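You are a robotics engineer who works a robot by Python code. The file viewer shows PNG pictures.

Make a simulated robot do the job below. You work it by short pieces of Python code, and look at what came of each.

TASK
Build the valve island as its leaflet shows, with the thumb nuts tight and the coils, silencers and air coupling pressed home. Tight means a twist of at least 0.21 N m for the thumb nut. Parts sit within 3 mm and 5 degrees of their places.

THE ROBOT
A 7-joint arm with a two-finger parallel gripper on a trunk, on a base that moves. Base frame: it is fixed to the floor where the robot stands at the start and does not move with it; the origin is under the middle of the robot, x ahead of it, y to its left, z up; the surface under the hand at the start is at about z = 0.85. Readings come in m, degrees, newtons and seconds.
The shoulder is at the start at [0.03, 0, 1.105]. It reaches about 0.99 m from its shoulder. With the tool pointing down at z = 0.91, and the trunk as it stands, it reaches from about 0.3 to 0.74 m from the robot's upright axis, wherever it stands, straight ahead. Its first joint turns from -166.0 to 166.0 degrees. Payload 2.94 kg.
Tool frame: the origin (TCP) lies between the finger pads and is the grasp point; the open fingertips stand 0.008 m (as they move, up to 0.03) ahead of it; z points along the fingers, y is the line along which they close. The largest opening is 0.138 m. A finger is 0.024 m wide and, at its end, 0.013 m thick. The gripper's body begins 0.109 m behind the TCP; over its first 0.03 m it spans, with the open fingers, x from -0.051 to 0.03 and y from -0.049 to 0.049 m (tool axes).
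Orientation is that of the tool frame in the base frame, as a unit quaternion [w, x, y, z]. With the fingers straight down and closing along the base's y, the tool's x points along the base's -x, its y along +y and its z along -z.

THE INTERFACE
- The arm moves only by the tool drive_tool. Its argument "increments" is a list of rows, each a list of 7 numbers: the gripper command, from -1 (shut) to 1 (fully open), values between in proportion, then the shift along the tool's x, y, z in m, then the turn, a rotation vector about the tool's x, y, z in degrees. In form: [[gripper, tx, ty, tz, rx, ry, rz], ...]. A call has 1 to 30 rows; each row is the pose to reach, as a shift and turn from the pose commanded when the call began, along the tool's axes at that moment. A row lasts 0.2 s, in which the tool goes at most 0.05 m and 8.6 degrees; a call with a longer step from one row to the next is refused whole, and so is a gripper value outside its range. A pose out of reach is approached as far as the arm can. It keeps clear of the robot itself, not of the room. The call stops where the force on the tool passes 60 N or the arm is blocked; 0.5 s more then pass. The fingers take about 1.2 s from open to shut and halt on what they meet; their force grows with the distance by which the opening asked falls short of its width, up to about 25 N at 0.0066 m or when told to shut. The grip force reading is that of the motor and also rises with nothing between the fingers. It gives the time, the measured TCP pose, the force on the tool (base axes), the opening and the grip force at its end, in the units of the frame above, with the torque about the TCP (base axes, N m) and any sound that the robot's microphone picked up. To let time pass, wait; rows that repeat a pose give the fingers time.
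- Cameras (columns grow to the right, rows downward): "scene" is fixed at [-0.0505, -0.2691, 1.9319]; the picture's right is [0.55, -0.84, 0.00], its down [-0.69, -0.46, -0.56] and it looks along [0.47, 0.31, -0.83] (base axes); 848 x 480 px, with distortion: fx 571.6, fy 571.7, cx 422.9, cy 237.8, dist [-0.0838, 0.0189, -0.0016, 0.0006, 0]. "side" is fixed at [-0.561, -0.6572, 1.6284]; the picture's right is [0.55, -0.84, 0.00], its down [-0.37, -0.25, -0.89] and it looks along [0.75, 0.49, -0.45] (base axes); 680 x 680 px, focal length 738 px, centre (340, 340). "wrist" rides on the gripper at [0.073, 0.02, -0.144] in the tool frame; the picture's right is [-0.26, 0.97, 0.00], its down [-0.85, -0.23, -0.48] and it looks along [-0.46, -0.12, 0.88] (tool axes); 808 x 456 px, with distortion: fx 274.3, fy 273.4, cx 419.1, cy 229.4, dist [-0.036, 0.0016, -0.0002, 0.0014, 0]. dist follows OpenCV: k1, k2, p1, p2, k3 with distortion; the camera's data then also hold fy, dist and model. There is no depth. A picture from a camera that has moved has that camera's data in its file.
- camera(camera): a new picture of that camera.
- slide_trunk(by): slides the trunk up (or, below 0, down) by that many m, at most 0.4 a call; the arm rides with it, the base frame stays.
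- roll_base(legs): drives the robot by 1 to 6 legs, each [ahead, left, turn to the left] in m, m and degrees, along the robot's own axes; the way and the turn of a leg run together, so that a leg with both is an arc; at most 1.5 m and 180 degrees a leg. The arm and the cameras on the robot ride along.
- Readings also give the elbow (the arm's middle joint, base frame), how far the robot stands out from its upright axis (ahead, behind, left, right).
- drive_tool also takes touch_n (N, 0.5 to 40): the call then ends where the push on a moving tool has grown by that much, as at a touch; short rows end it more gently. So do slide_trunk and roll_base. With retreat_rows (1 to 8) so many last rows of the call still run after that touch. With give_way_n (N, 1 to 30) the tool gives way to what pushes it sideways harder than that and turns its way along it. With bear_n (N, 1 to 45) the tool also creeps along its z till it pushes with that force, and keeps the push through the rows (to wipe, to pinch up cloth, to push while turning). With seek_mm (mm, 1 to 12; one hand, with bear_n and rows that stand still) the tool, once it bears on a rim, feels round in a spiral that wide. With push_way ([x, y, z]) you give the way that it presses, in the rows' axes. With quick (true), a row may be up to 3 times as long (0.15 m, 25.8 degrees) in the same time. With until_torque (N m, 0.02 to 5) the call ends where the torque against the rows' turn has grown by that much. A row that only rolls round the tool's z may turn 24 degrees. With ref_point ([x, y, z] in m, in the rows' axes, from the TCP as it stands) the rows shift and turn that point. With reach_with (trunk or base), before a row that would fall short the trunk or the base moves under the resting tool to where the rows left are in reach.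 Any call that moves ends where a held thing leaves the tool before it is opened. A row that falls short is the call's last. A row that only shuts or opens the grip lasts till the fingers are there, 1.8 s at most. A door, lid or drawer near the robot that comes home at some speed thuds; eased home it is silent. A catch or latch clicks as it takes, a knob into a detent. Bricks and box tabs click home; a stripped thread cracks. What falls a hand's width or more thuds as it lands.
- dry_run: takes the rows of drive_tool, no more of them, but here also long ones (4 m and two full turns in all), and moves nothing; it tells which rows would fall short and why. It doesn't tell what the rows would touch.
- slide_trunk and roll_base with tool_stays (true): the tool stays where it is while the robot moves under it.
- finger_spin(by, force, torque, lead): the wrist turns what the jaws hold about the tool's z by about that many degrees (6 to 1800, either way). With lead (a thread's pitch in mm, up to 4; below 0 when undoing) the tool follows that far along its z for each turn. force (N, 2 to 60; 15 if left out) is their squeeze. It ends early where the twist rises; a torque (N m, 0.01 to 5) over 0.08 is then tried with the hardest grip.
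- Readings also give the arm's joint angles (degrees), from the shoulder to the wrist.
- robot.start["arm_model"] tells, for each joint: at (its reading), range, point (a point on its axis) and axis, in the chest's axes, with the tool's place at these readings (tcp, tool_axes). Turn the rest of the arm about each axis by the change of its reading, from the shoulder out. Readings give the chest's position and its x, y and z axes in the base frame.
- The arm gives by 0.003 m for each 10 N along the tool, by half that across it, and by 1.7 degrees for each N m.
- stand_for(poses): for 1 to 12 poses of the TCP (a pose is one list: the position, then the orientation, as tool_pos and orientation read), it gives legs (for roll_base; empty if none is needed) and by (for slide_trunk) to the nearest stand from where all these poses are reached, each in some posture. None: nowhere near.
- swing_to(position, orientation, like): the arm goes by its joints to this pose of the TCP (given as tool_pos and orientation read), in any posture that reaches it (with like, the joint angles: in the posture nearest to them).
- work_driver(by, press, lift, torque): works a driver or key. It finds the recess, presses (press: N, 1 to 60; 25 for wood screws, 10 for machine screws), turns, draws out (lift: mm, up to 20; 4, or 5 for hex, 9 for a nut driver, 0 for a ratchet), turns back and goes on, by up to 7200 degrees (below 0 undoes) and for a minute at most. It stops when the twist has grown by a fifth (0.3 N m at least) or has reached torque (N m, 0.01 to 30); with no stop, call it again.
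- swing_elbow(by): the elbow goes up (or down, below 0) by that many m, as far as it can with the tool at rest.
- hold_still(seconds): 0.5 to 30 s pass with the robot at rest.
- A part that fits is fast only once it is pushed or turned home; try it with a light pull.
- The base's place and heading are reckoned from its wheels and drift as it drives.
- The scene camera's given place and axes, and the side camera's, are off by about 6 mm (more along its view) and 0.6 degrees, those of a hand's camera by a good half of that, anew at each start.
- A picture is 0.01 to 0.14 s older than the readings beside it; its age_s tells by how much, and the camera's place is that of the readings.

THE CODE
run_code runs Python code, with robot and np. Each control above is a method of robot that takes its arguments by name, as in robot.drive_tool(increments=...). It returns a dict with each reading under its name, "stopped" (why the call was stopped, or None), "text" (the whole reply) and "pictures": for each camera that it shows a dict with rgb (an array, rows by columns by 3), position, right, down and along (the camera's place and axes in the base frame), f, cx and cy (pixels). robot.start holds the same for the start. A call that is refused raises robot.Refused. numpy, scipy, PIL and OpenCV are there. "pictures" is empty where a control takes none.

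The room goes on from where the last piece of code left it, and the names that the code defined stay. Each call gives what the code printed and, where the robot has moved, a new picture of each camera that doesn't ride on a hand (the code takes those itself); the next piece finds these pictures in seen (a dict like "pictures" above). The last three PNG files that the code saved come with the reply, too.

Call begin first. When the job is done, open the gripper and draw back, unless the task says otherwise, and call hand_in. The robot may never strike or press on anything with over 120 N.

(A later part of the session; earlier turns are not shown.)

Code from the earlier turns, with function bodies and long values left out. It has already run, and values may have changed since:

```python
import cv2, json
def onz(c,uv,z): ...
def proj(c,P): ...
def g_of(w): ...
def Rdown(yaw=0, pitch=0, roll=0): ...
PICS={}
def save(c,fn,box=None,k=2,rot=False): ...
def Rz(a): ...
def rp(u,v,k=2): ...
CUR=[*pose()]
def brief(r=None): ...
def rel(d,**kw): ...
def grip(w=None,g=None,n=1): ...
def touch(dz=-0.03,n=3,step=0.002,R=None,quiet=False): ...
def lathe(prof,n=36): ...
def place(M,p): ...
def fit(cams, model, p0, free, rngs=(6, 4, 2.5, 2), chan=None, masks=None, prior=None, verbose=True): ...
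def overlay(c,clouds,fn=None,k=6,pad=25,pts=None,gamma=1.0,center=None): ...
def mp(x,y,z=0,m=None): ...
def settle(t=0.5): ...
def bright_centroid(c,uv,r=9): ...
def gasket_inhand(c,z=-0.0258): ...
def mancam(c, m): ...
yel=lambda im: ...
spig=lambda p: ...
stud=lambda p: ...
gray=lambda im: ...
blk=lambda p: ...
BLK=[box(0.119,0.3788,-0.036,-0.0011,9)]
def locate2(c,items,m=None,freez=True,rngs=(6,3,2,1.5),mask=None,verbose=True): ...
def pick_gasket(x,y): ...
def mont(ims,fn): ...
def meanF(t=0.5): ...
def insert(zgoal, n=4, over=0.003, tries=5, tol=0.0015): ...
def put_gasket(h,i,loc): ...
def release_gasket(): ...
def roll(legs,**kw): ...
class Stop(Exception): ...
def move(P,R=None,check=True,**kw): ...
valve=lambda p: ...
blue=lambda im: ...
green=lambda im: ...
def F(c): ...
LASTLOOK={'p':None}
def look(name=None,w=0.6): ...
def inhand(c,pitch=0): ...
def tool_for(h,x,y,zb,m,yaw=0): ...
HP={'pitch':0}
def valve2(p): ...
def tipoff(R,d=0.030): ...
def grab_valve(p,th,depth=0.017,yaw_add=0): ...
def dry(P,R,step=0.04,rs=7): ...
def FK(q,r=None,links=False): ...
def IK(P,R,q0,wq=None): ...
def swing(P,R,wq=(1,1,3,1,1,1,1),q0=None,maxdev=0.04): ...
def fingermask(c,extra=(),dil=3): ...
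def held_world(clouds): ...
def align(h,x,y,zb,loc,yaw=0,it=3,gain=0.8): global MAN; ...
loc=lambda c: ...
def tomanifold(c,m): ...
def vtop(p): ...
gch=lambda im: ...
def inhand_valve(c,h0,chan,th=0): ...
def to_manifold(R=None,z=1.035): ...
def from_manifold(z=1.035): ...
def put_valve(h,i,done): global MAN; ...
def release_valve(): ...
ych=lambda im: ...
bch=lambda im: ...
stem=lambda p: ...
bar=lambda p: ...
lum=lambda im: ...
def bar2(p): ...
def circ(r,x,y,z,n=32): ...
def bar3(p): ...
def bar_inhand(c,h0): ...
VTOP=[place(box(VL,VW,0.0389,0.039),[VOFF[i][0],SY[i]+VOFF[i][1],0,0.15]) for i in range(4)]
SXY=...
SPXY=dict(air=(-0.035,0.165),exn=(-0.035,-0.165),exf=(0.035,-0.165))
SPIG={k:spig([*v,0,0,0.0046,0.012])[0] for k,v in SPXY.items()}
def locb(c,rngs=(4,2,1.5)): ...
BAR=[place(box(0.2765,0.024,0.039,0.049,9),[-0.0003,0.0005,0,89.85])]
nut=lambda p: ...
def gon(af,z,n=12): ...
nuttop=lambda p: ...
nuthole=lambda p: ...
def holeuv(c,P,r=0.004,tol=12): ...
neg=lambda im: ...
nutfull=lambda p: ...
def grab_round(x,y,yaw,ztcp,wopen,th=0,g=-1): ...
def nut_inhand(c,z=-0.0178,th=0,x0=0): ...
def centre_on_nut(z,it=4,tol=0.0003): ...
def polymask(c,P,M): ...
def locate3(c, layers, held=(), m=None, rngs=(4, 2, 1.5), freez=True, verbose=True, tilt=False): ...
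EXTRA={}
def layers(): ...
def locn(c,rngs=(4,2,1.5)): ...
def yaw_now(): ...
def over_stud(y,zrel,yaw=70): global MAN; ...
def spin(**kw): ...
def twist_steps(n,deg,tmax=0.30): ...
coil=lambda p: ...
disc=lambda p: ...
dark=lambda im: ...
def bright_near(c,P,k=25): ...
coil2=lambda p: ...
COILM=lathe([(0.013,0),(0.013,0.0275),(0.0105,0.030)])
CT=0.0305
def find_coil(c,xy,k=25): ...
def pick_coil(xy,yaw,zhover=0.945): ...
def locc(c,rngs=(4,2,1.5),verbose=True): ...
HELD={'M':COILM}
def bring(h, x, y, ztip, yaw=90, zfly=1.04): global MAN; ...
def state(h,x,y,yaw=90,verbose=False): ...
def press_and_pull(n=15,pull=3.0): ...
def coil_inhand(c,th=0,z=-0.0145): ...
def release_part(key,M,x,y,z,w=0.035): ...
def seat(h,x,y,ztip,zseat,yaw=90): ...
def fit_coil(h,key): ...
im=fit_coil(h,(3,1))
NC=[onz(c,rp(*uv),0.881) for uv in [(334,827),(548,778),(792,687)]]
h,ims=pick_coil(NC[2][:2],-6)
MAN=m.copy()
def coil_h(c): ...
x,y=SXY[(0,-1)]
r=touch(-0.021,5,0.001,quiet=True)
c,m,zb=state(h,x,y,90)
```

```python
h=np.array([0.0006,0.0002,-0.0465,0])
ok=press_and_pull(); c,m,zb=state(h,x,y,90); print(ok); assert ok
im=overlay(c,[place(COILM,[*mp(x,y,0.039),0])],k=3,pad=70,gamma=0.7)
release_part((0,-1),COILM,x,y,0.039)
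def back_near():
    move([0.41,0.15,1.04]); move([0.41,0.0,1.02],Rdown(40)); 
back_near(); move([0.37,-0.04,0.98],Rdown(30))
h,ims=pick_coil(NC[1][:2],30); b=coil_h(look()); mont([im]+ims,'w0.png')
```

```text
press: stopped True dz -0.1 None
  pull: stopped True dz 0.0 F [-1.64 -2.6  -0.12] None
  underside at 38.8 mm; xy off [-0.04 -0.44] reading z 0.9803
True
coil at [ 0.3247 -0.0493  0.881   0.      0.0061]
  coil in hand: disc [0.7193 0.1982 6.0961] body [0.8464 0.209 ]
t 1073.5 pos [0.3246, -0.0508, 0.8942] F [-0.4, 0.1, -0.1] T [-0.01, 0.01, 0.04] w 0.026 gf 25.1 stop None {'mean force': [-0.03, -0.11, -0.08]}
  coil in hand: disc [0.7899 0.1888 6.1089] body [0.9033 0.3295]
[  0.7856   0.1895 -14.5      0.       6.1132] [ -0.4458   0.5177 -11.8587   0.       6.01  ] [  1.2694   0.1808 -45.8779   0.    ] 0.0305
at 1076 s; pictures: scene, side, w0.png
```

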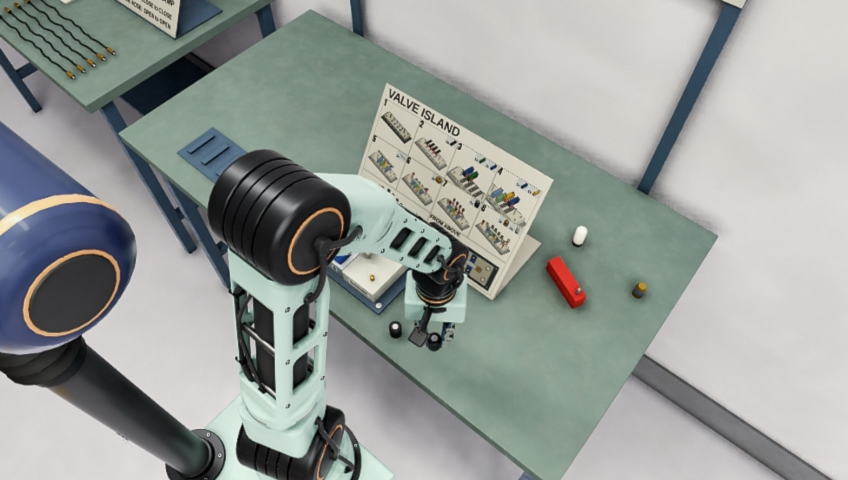

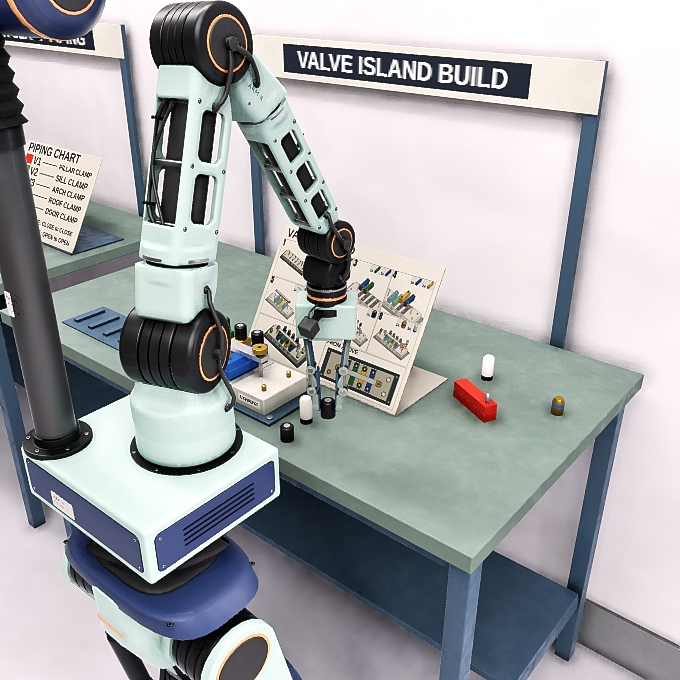

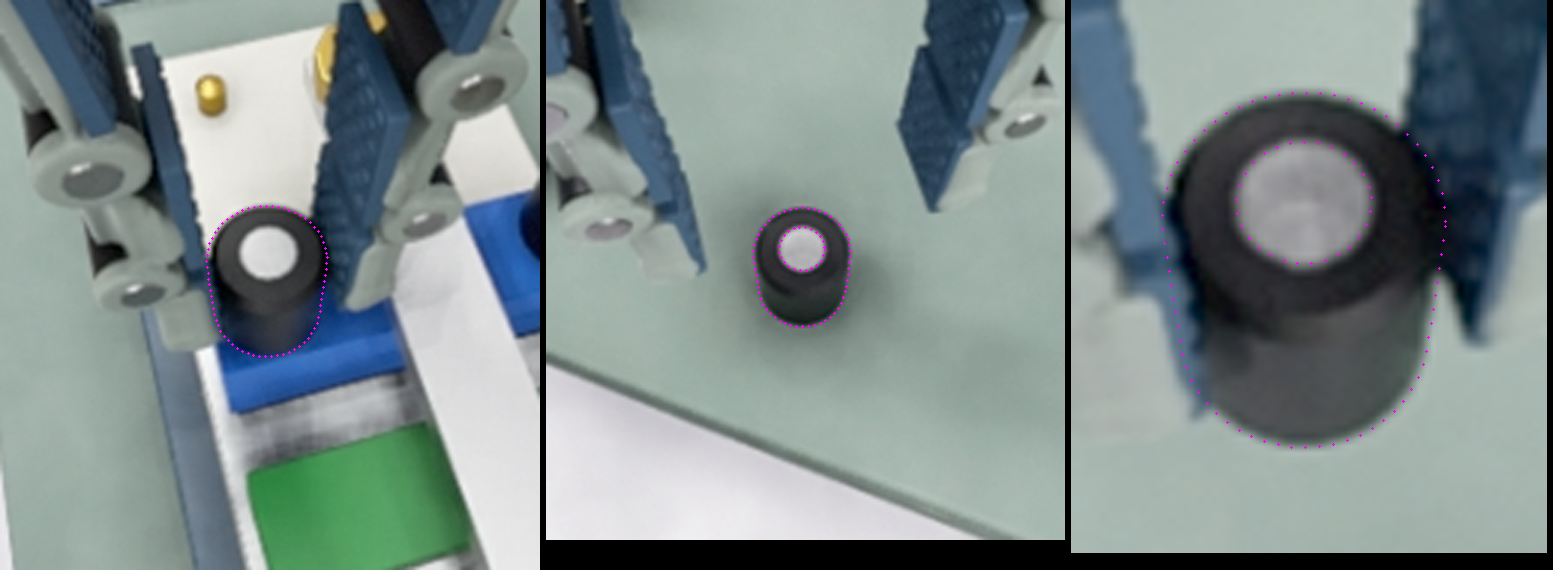

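```python
h=np.array([0.0012,0.0002,-0.0459,0])
move([0.38,-0.02,1.01]); move([0.41,0.15,1.04],Rdown(84))
im=fit_coil(h,(2,-1)); mont([im],'w0.png'); print(MAN)
```

```text
loc [ 0.4464  0.3104  0.8949 -5.6994] n 788 med 0.37 inl 0.7
loc [ 0.4457  0.3104  0.8953 -5.5815] n 762 med 0.3 inl 0.77
  corr mm [-0.86 -0.21 -1.98] rot [-0.01 -0.03  0.06]
loc [ 0.4459  0.3108  0.8949 -5.5392] n 754 med 0.3 inl 0.74
  corr mm [-0.04  0.3  -0.43] rot [ 0.   -0.    0.04]
  down: stopped True heard snap F [-0.86  2.33  0.2 ]
  underside at 39.2 mm; xy off [ 0.14 -0.29] reading z 0.9807
  press: stopped True dz 0.0 None
  pull: stopped True dz 0.0 F [-1.66  2.41 -0.26] None
  underside at 39.1 mm; xy off [ 0.08 -0.28] reading z 0.9807
  held fast: True heard snap
[ 0.4459  0.3108  0.8949 -5.5392  0.05    0.014 ]
at 1099 s; pictures: scene, side, w0.png
```

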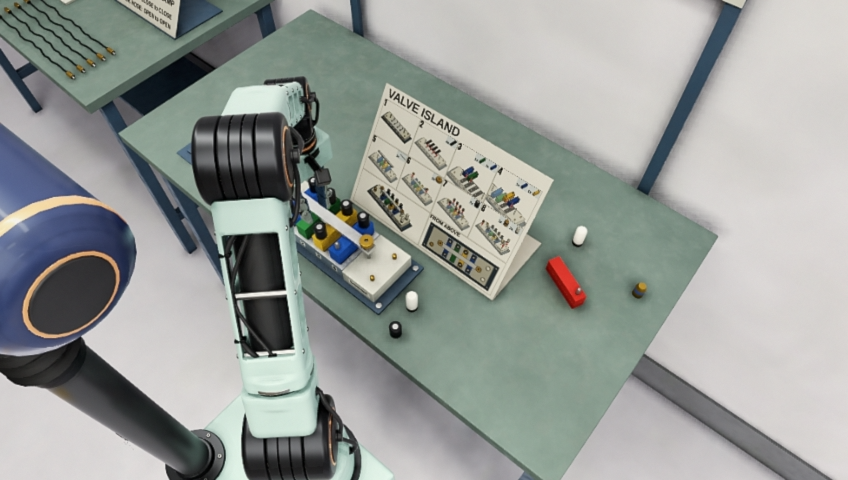

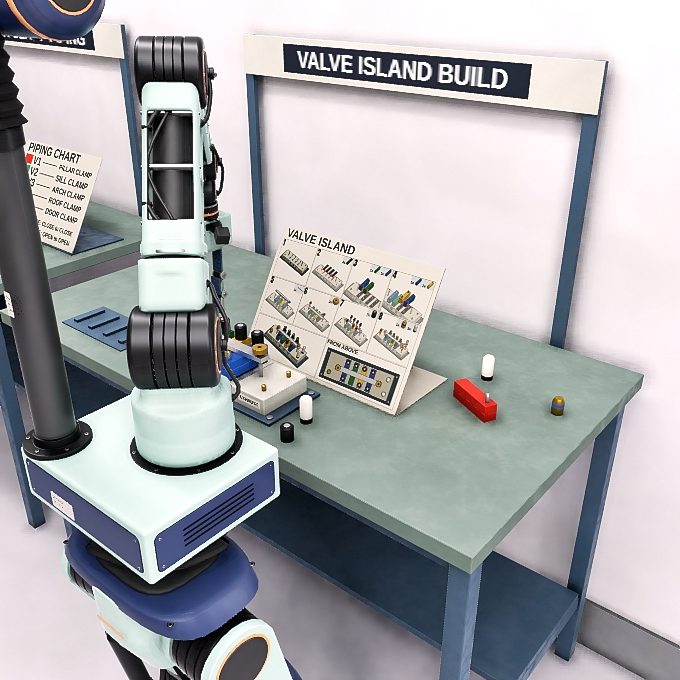

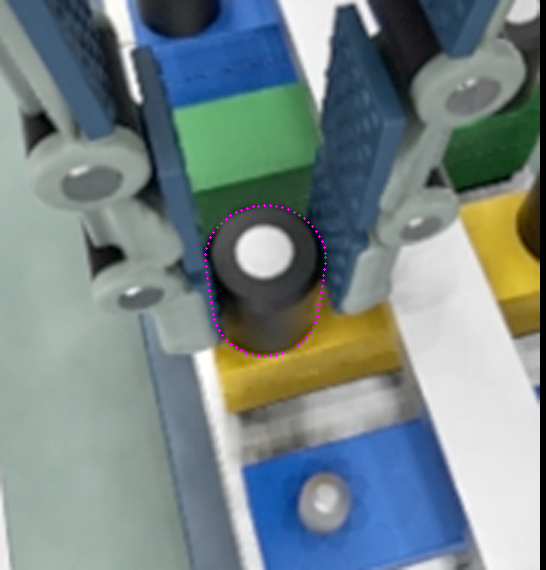

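```python
move([0.41,0.15,1.04]); move([0.38,0.06,1.0],Rdown(5))
h,ims=pick_coil(NC[0][:2],5); 
def coil_h2(c):
    ci=inhand(c,0)
    d=fit([ci],lambda p:[place(COILM,p)],[h[0],h[1],-0.045,0],[0,1,2],chan=dark,rngs=(3,2),masks=[fingermask(c,dil=1)],verbose=False)
    print(d*1000); return d
d=coil_h2(look()); mont(ims,'w0.png')
```

```text
coil at [0.3389 0.0522 0.881  0.     0.0061]
  coil in hand: disc [-0.0849 -1.0261  6.1235] body [-0.0201 -1.0455]
t 1111.2 pos [0.3397, 0.0514, 0.8943] F [0.1, 0.5, -0.7] T [0.0, -0.01, 0.02] w 0.026 gf 25.0 stop None {'mean force': [-0.12, -0.21, 0.68]}
  coil in hand: disc [0.3706 0.104  6.1223] body [0.3776 0.3501]
[  0.57     0.2729 -45.4881   0.    ]
at 1114 s; pictures: scene, side, w0.png
```

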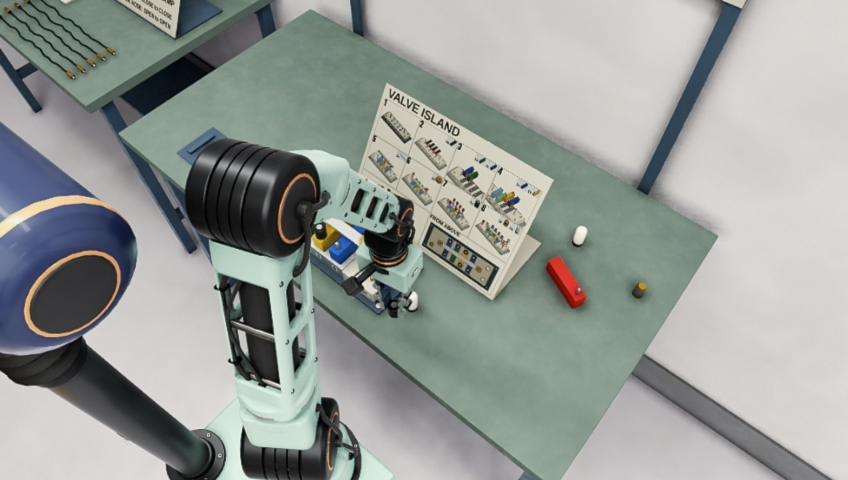

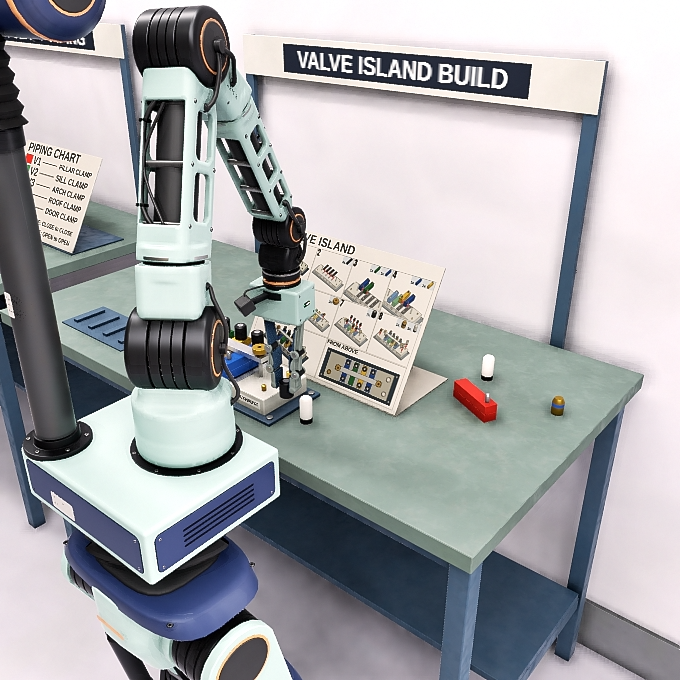

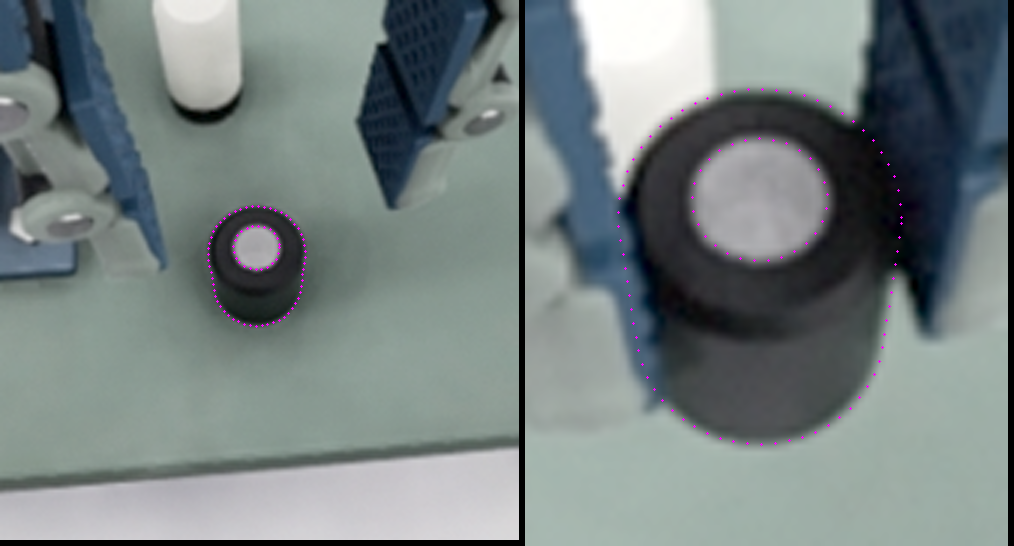

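```python
h=np.array([0.0006,0.0002,-0.0455,0])
move([0.37,0.07,1.03]); move([0.395,0.15,1.04],Rdown(84))
im=fit_coil(h,(3,-1)); print(MAN)
move([0.41,0.15,1.04]); settle(); LASTLOOK['p']=None; c=look('S0'); save(c,'w1.png',rot=True); mont([im],'w0.png')
```

```text
loc [ 0.4454  0.3107  0.8952 -5.6648] n 639 med 0.27 inl 0.73
loc [ 0.446   0.31    0.8948 -5.6549] n 586 med 0.26 inl 0.73
  corr mm [ 0.34 -0.63 -3.78] rot [-0.08 -0.11 -0.07]
loc [ 0.4467  0.3102  0.898  -5.7443] n 594 med 0.38 inl 0.81
  corr mm [0.69 0.11 3.19] rot [ 0.   -0.   -0.09]
loc [ 0.4468  0.3102  0.8959 -5.8773] n 595 med 0.19 inl 0.72
  corr mm [ 0.11  0.09 -2.12] rot [ 0.    0.   -0.13]
  down: stopped True heard snap F [ 0.3   0.65 -1.15]
  underside at 38.6 mm; xy off [ 0.11 -0.77] reading z 0.9798
  press: stopped True dz 0.0 None
  pull: stopped True dz 0.0 F [-0.85  0.5  -0.71] None
  underside at 38.6 mm; xy off [ 0.09 -0.59] reading z 0.9798
  held fast: True heard snap
[ 0.4468  0.3102  0.8959 -5.8773  0.05    0.014 ]
at 1140 s; pictures: scene, side, w1.png, w0.png
```

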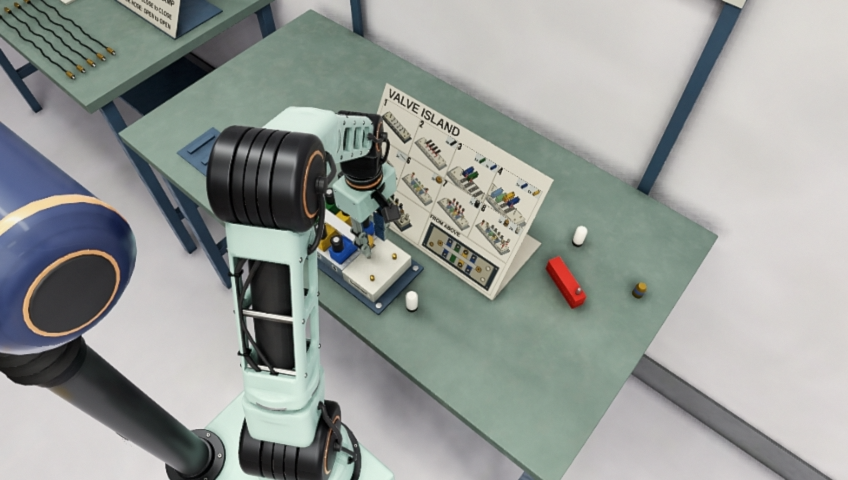

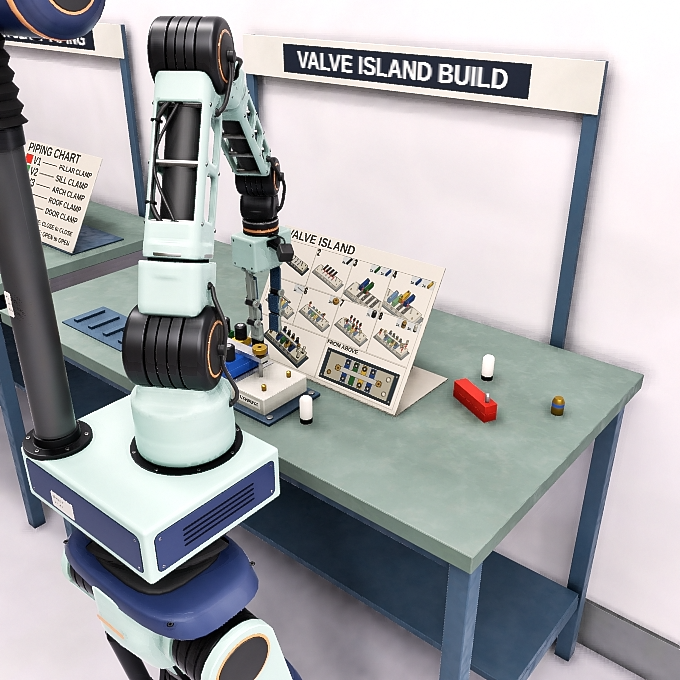

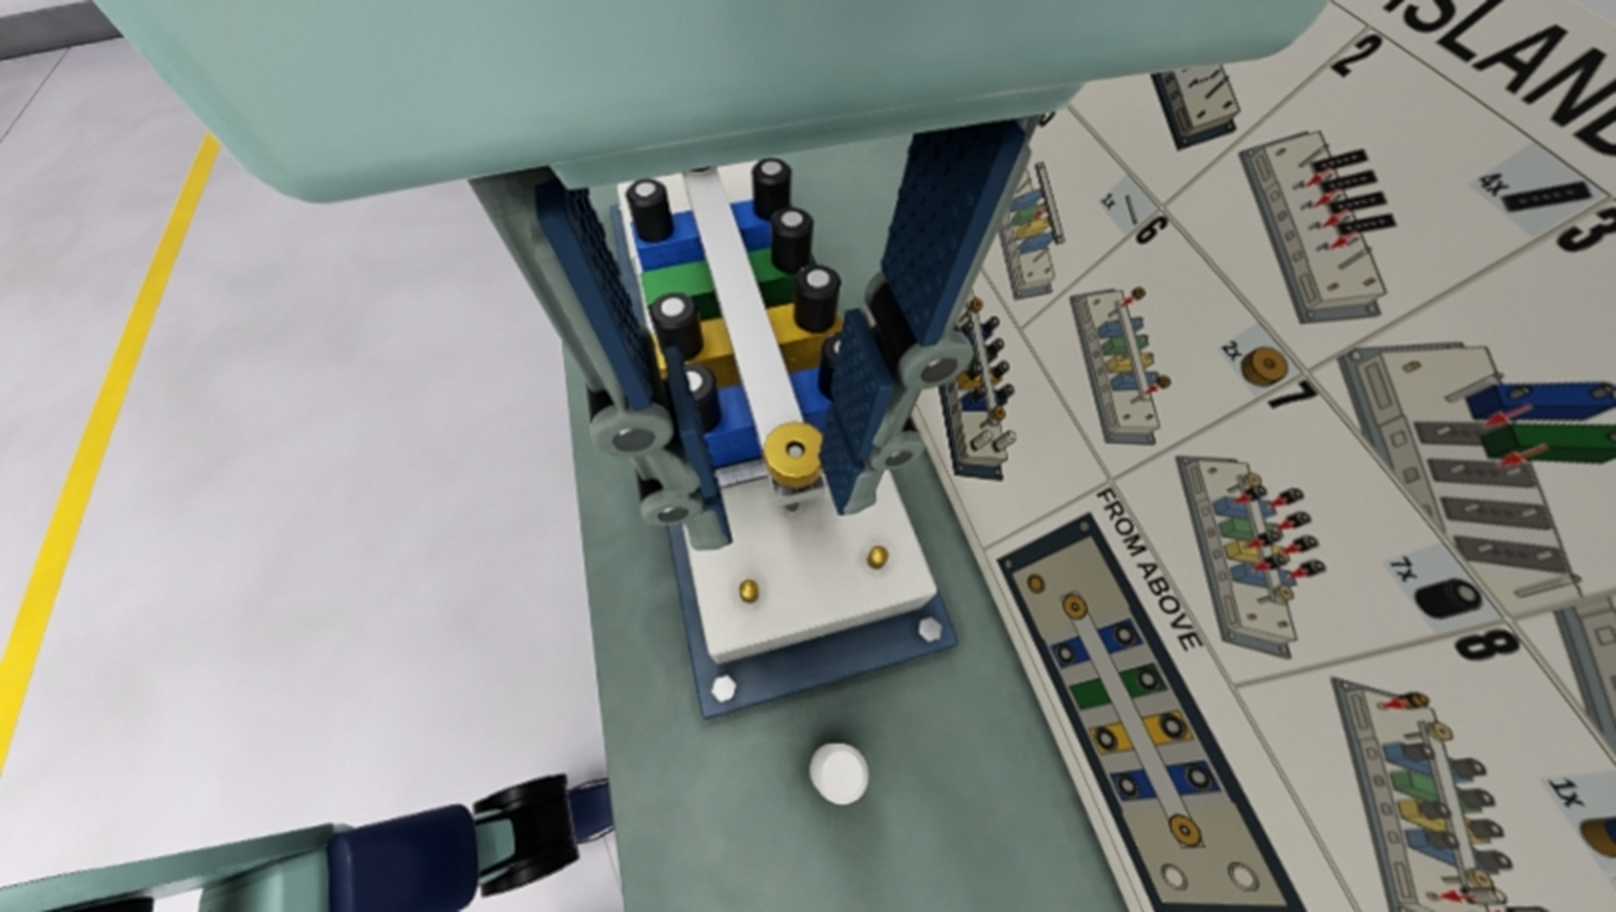

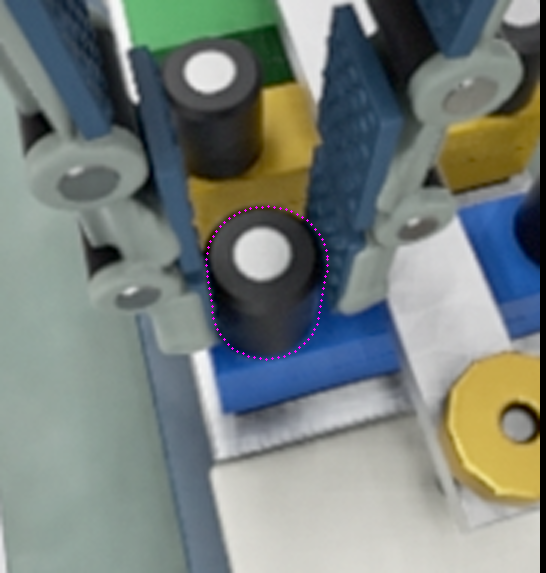

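```python
p=onz(PICS['S0'],rp(840,775),0.896); print(p)
grip(0.05)
move([0.405,0.05,1.02]); move([0.405,0.06,0.965],step=0.02); settle(); LASTLOOK['p']=None; c1=look('S1')
move([0.40,-0.02,0.965],step=0.02); move([0.40,-0.04,0.93],step=0.02); settle(); LASTLOOK['p']=None; c2=look('S2')
def crop(c,P,r=45,k=6,gamma=0.8):
    u=proj(c,P)[0].round().astype(int); im=c['rgb'][max(u[1]-r,0):u[1]+r,max(u[0]-r,0):u[0]+r]
    im=(255*(im/255.)**gamma).astype(np.uint8)
    return cv2.resize(im,None,fx=k,fy=k,interpolation=cv2.INTER_CUBIC)[::-1,::-1]
P0=[p[0],p[1],0.875]
mont([crop(c,P0) for c in (PICS['N1'],c1,c2)],'w0.png'); save(c2,'w1.png',rot=True)
```

```text
[0.4057 0.0571 0.896 ]
at 1146 s; pictures: scene, side, w0.png, w1.png
```

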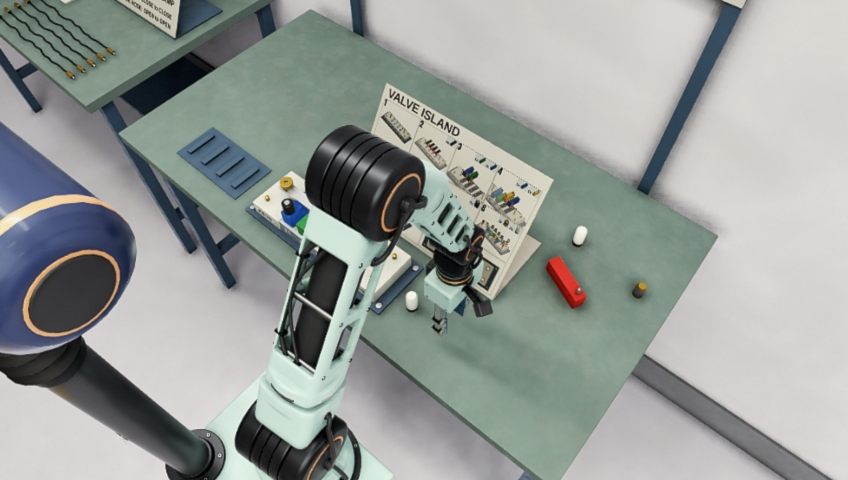

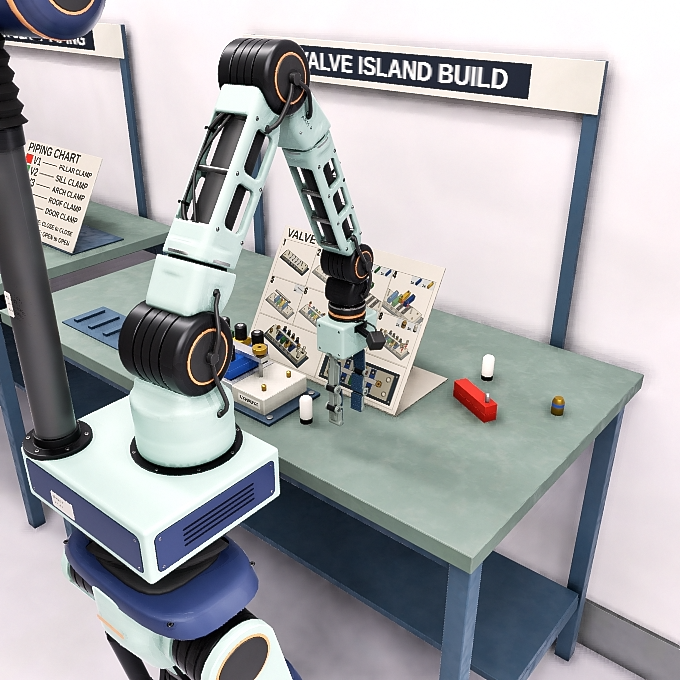

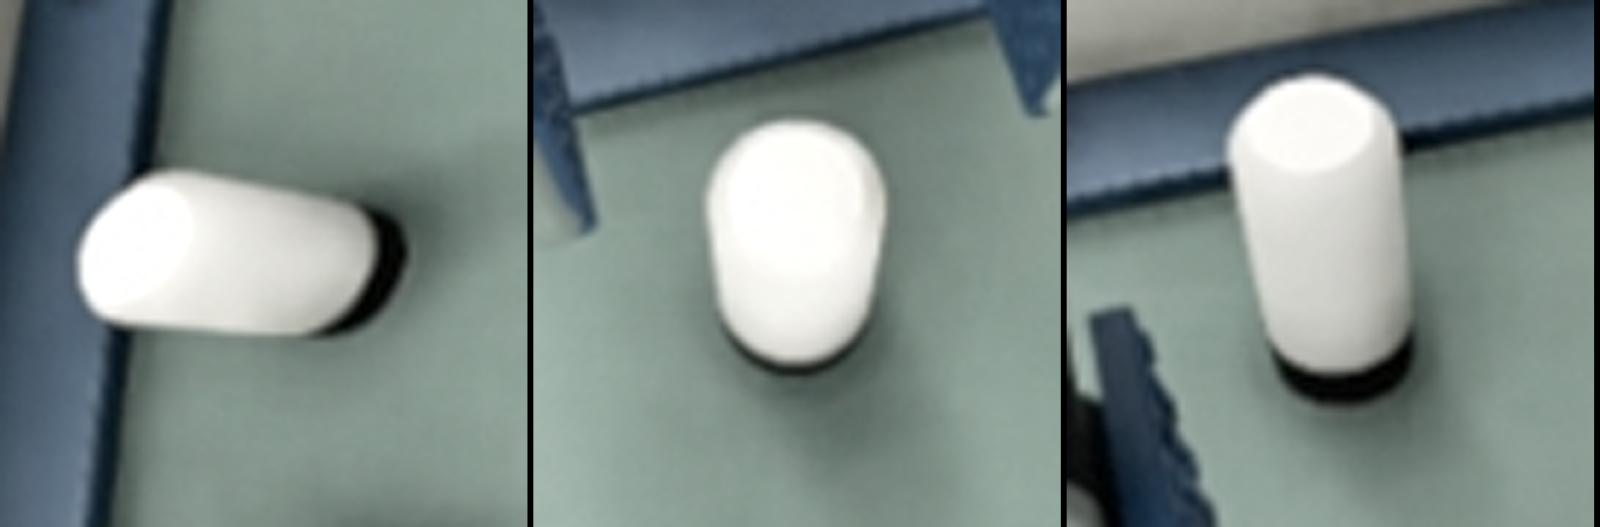

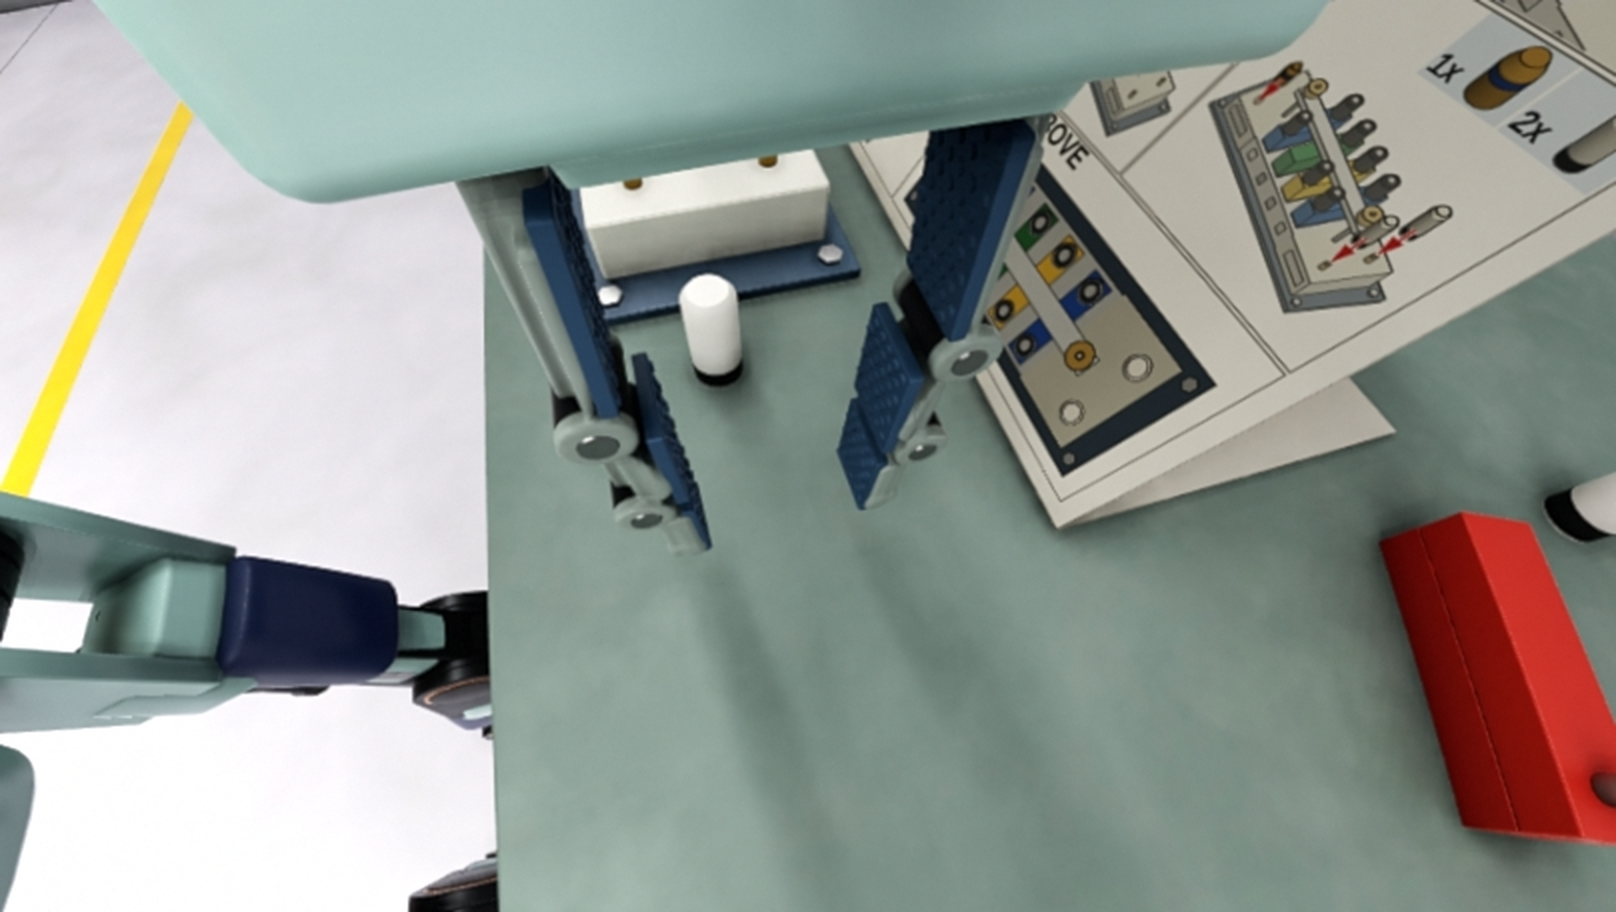

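```python
silw=lambda p:[place(lathe([(p[4],p[6]),(p[4],p[5]-p[8]),(p[7],p[5])]),p)]
p0=[0.4057,0.0575,0.8505,0,0.012,0.048,0.008,0.009,0.004]
ps=fit([PICS['S1'],PICS['S2'],PICS['S0']],silw,p0,[0,1,4,5,6],chan=lum,rngs=(6,4,3))
ps=fit([PICS['S1'],PICS['S2'],PICS['S0']],silw,ps,[0,1,4,5,6,7,8],chan=lum,rngs=(3,2))
for k in ('S1','S2','N1'): fit([PICS[k]],silw,ps,[0,1,4,5],chan=lum,rngs=(5,3,2))
silb=lambda p:[place(lathe([(p[4],0),(p[4],p[6])]),p)]
mont([overlay(PICS[k],silw(ps)+silb(ps),k=8,pad=12,gamma=0.8) for k in ('S1','S2','N1')],'w0.png')
```

```text
fit [0.4062 0.0578 0.8505 0.     0.012  0.0527 0.0094 0.009  0.004 ] n 233 med 0.19 inl 0.96
fit [0.4062 0.0578 0.8505 0.     0.0122 0.0512 0.0096 0.0106 0.0038] n 232 med 0.21 inl 1.0
fit [0.4056 0.0576 0.8505 0.     0.012  0.0523 0.0096 0.0106 0.0038] n 77 med 0.08 inl 1.0
fit [0.4064 0.0578 0.8505 0.     0.0122 0.0511 0.0096 0.0106 0.0038] n 90 med 0.1 inl 1.0
fit [0.4065 0.0582 0.8505 0.     0.0121 0.0511 0.0096 0.0106 0.0038] n 92 med 0.09 inl 1.0
at 1146 s; pictures: w0.png
```

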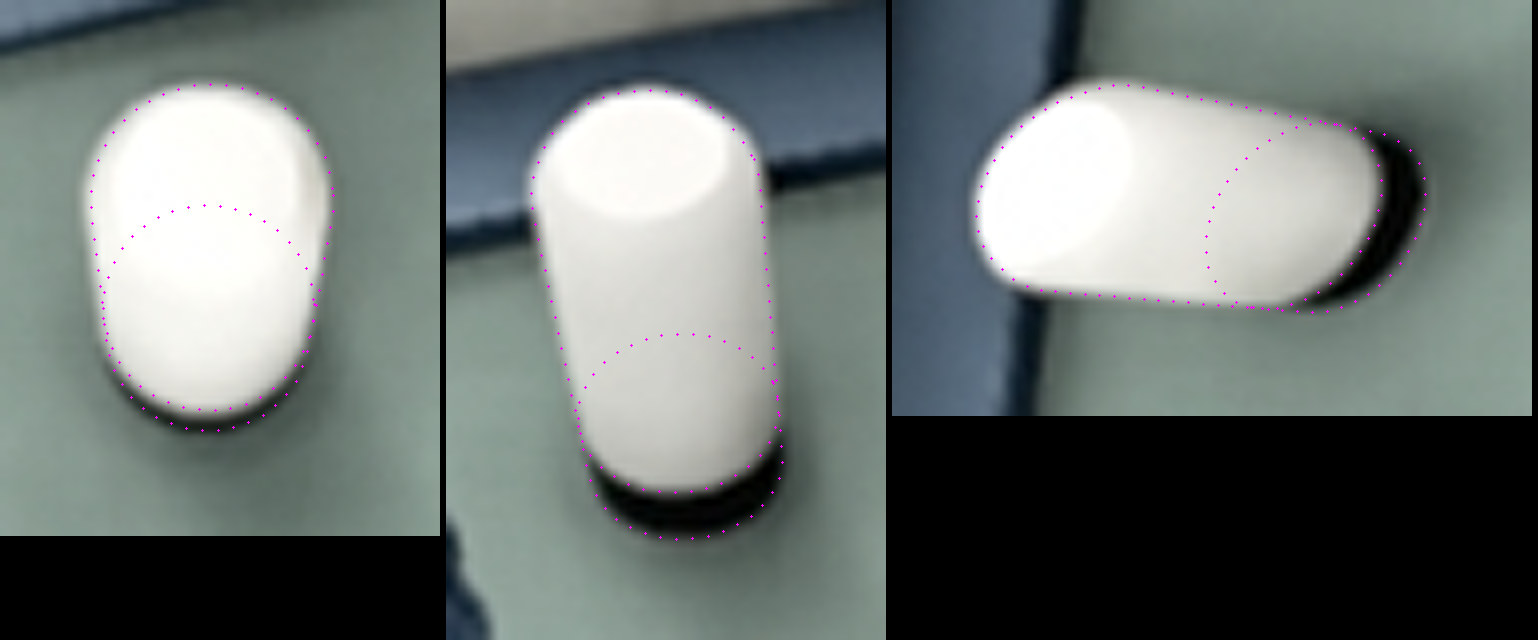

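```python
SP=np.array([0,0,0,0,0.0121,0.0515,0.0096,0.0103,0.0038])
SILW=silw(SP)[0]; SILM=lathe([(0.012,0),(0.012,0.0477),(0.0103,0.0515)])
def sil_fit(c,p,free,rngs=(5,3,2),mask=None):
    return fit([c],lambda q:[place(SILW,q)],[*p[:3],0],free,chan=lum,rngs=rngs,masks=None if mask is None else [mask])
def pick_sil(xy,yaw,ztcp=0.9055):
    move([*xy,max(CUR[0][2],0.97)],Rdown(yaw)); move([*xy,0.955],step=0.02); settle(); LASTLOOK['p']=None
    c=look(); p=sil_fit(c,[*xy,0.8505],[0,1],(8,5,3,2)); im0=overlay(c,[place(SILW,p)],k=3,pad=70,gamma=0.8)
    move([p[0],p[1],0.94],step=0.01,g=g_of(0.042))
    r=touch(ztcp-CUR[0][2],2.0,0.0025,quiet=True)
    if r['stopped']: brief(r); raise Stop('touched')
    settle(); c=look(); a=sil_fit(inhand(c),[0,0,0.8505-ztcp],[0,1,2],mask=fingermask(c,dil=1))
    if np.linalg.norm(a[:2])>0.001: rel(CUR[1]@Rdown(0).T@np.r_[a[:2]*0.9,0],step=0.002)
    grip(0.029); r=grip(g=-1); brief(r); HP['pitch']=0
    rel([0,0,0.008],step=0.004); move([*CUR[0][:2],0.99],step=0.03); settle()
    c=look(); ci=inhand(c); a=sil_fit(ci,[0,0,0.8505-ztcp],[0,1,2],mask=fingermask(c,dil=0+1))
    b=sil_fit(ci,[0,0,0.8505-ztcp],[0,1],mask=fingermask(c,dil=0+1))
    return a,b,[im0,overlay(ci,[place(SILW,a),place(SILM,a)],k=6,pad=14,gamma=0.8)]
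move([0.40,-0.03,0.97])
a,b,ims=pick_sil((0.4062,0.0578),84); mont(ims,'w0.png')
```

```text
fit [0.4064 0.0582 0.8505 0.    ] n 81 med 0.11 inl 1.0
fit [-0.0011  0.0001 -0.0546  0.    ] n 100 med 0.31 inl 0.83
t 1154.8 pos [0.407, 0.0575, 0.9069] F [-0.6, 0.1, 0.5] T [-0.03, -0.01, 0.01] w 0.0235 gf 24.8 stop None {'mean force': [0.09, 0.0, 0.22]}
fit [-0.0008  0.0004 -0.0535  0.    ] n 46 med 0.09 inl 0.96
fit [-0.0003  0.0002 -0.055   0.    ] n 47 med 0.19 inl 0.94
at 1157 s; pictures: scene, side, w0.png
```

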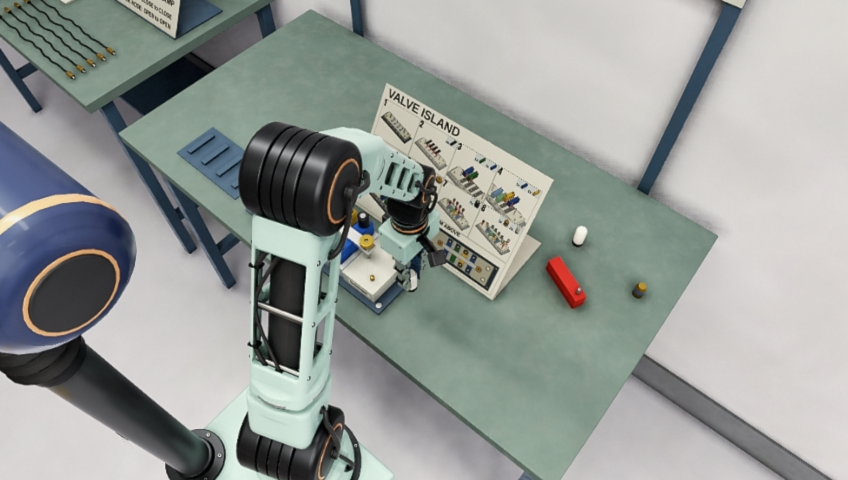

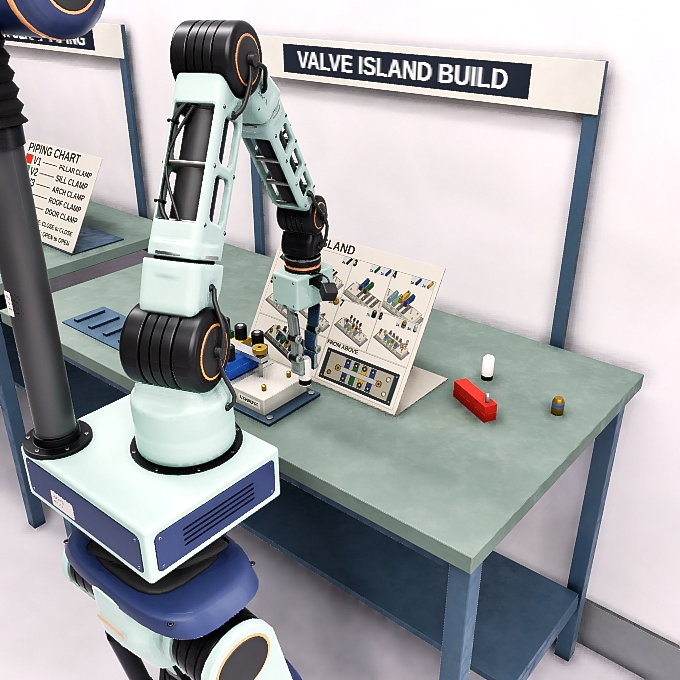

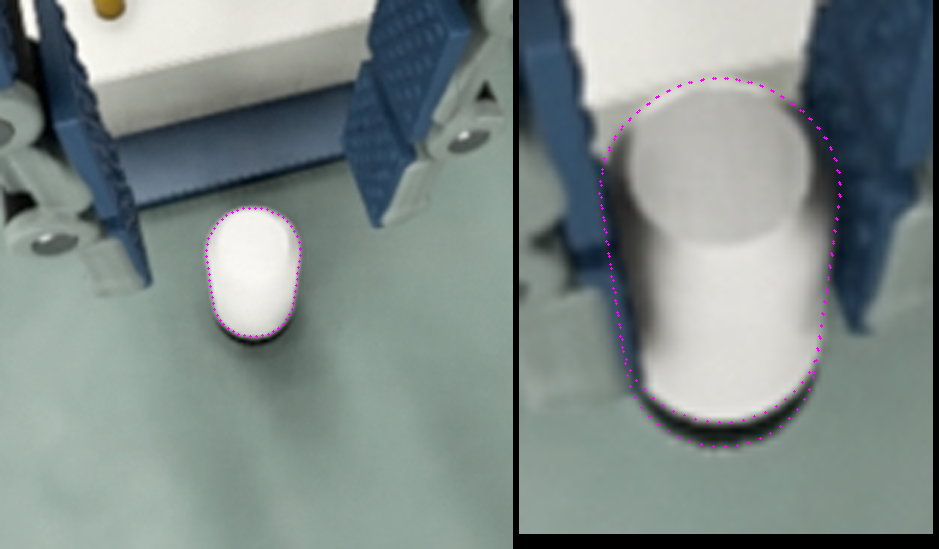

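```python
h=np.array([-0.0004,0.0003,-0.0548,0]); HELD['M']=SILM
x,y=SPXY['exf']; YW=100
P,R=tool_for(h,x,y-0.02,0.012+0.028,MAN,YW); move([0.44,0.09,P[2]+0.005],R); move(P,R,step=0.015); settle(); LASTLOOK['p']=None
c=look('X1'); m=locc(c,(6,4,2,1.5)); print(m-MAN)
for k in ('exf','exn'):
    q=fit([c],lambda p:[place(SPIG[k]-[*SPXY[k],0],p)],[*mp(*SPXY[k],0,m),0],[0,1],chan=yel,rngs=(3,2),masks=[fingermask(c,held_world([place(SILM,h)]),dil=1)]); print(k,Rz(-m[3])@(q[:3]-m[:3]))
overlay(c,[place(SPIG[k],m) for k in ('exf','exn')]+[place(T,m) for T in VTOP]+[place(BLK[0],m)]+[place(EXTRA['nutR'],m)],'w0.png',k=4,pad=30,gamma=0.9);
print(EXTRA['nutR'].min(0),EXTRA['nutR'].max(0),EXTRA['nutL'].min(0),EXTRA['nutL'].max(0),BAR[0].min(0),BAR[0].max(0))
```

```text
loc [ 0.4466  0.3091  0.8968 -5.8065] n 235 med 0.16 inl 0.82
[-0.0001 -0.0011  0.0009  0.0709  0.      0.    ]
Traceback (most recent call last):
  File "code125", line 6, in <module>
    q=fit([c],lambda p:[place(SPIG[k]-[*SPXY[k],0],p)],[*mp(*SPXY[k],0,m),0],[0,1],chan=yel,rngs=(3,2),masks=[fingermask(c,held_world([place(SILM,h)]),dil=1)]); print(k,Rz(-m[3])@(q[:3]-m[:3]))
  File "code19", line 57, in fit
    s=least_squares(res,p[free]/sc,loss='cauchy',f_scale=max(0.35,rng/8),diff_step=1e-6)
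  File "code19", line 56, in res
    return np.concatenate(out)
           ~~~~~~~~~~~~~~^^^^^
ValueError: need at least one array to concatenate
at 1159 s; pictures: scene, side
```

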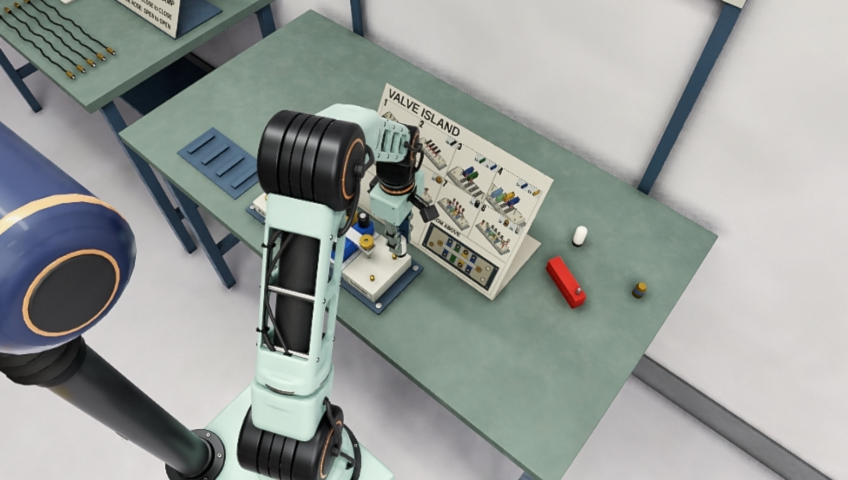

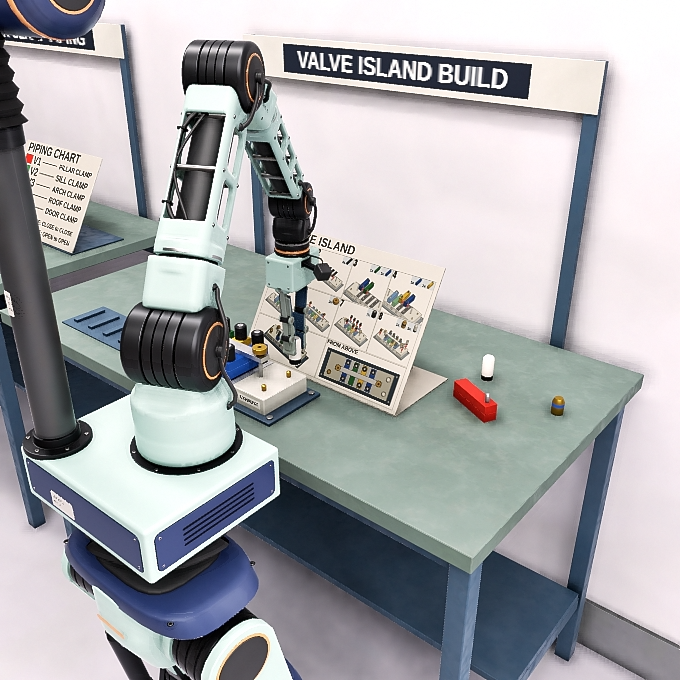

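```python
overlay(c,[place(SPIG[k],m) for k in ('exf','exn')]+[place(T,m) for T in VTOP]+[place(BLK[0],m)]+[place(EXTRA['nutR'],m)],'w0.png',k=4,pad=30,gamma=0.9);
print(EXTRA['nutR'].min(0),EXTRA['nutR'].max(0),EXTRA['nutL'].min(0),EXTRA['nutL'].max(0),BAR[0].min(0),BAR[0].max(0),BLK[0].min(0),BLK[0].max(0))
c0=PICS['S0']; m0=locate3(c0,layers(),rngs=(5,3,2,1.5))
for k in ('exf','exn'):
    q=fit([c0],lambda p:[place(SPIG[k]-[*SPXY[k],0],p)],[*mp(*SPXY[k],0,m0),0],[0,1],chan=yel,rngs=(3,2)); print(k,Rz(-m0[3])@(q[:3]-m0[:3]))
```

```text
[-0.0145 -0.1365  0.049 ] [ 0.0145 -0.1075  0.066 ] [-0.0145  0.1075  0.049 ] [0.0145 0.1365 0.066 ] [-0.0127 -0.1378  0.039 ] [0.0121 0.1388 0.049 ] [-0.0595 -0.1894 -0.036 ] [ 0.0595  0.1894 -0.0011]
loc [ 0.4456  0.3102  0.8962 -5.7079] n 378 med 0.17 inl 0.79
fit [0.464  0.1436 0.8962 0.    ] n 23 med 0.36 inl 0.61
exf [ 0.0349 -0.164   0.    ]
fit [0.3943 0.1507 0.8962 0.    ] n 23 med 0.31 inl 0.61
exn [-0.0351 -0.1639  0.    ]
at 1159 s; pictures: w0.png
```

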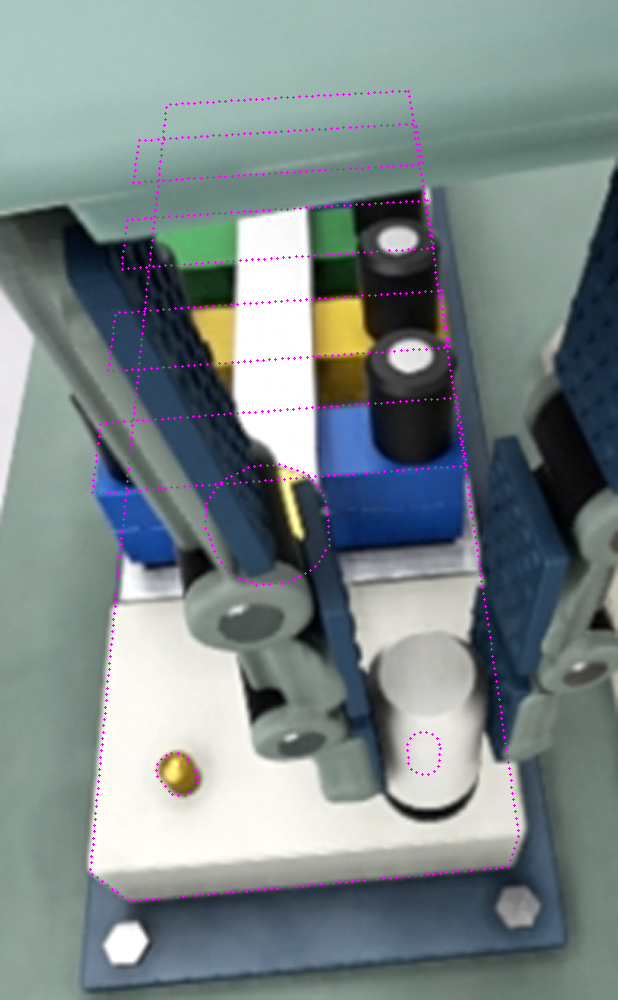

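```python
MAN=m.copy()
P,R=tool_for(h,x,y,0.012+0.036,MAN,YW); move(P,R,step=0.01); settle(); LASTLOOK['p']=None
c=look('X2'); m=locc(c,(6,4,2,1.5)); print(m-MAN)
for k in ('exf','exn'):
  for ch in (yel,None):
    try:
        q=fit([c],lambda p:[place(SPIG[k]-[*SPXY[k],0],p)],[*mp(*SPXY[k],0,m),0],[0,1],chan=ch,rngs=(3,2),masks=[fingermask(c,held_world([place(SILM,h)]),dil=1)],verbose=False); print(k,Rz(-m[3])@(q[:3]-m[:3]))
    except Exception as e: print(k,e)
overlay(c,[place(SPIG[k],m) for k in ('exf','exn')]+held_world([place(SILM,h)]),'w0.png',k=8,pad=30,gamma=1);
```

```text
loc [ 0.4466  0.3086  0.9009 -5.6899] n 274 med 0.13 inl 0.85
[-0.     -0.0005  0.0041  0.1166  0.      0.    ]
exf [ 0.0346 -0.1629  0.    ]
exf [ 0.0342 -0.1656  0.    ]
exn [-0.0331 -0.1658  0.    ]
exn [-0.034  -0.1654  0.    ]
at 1161 s; pictures: scene, side, w0.png
```

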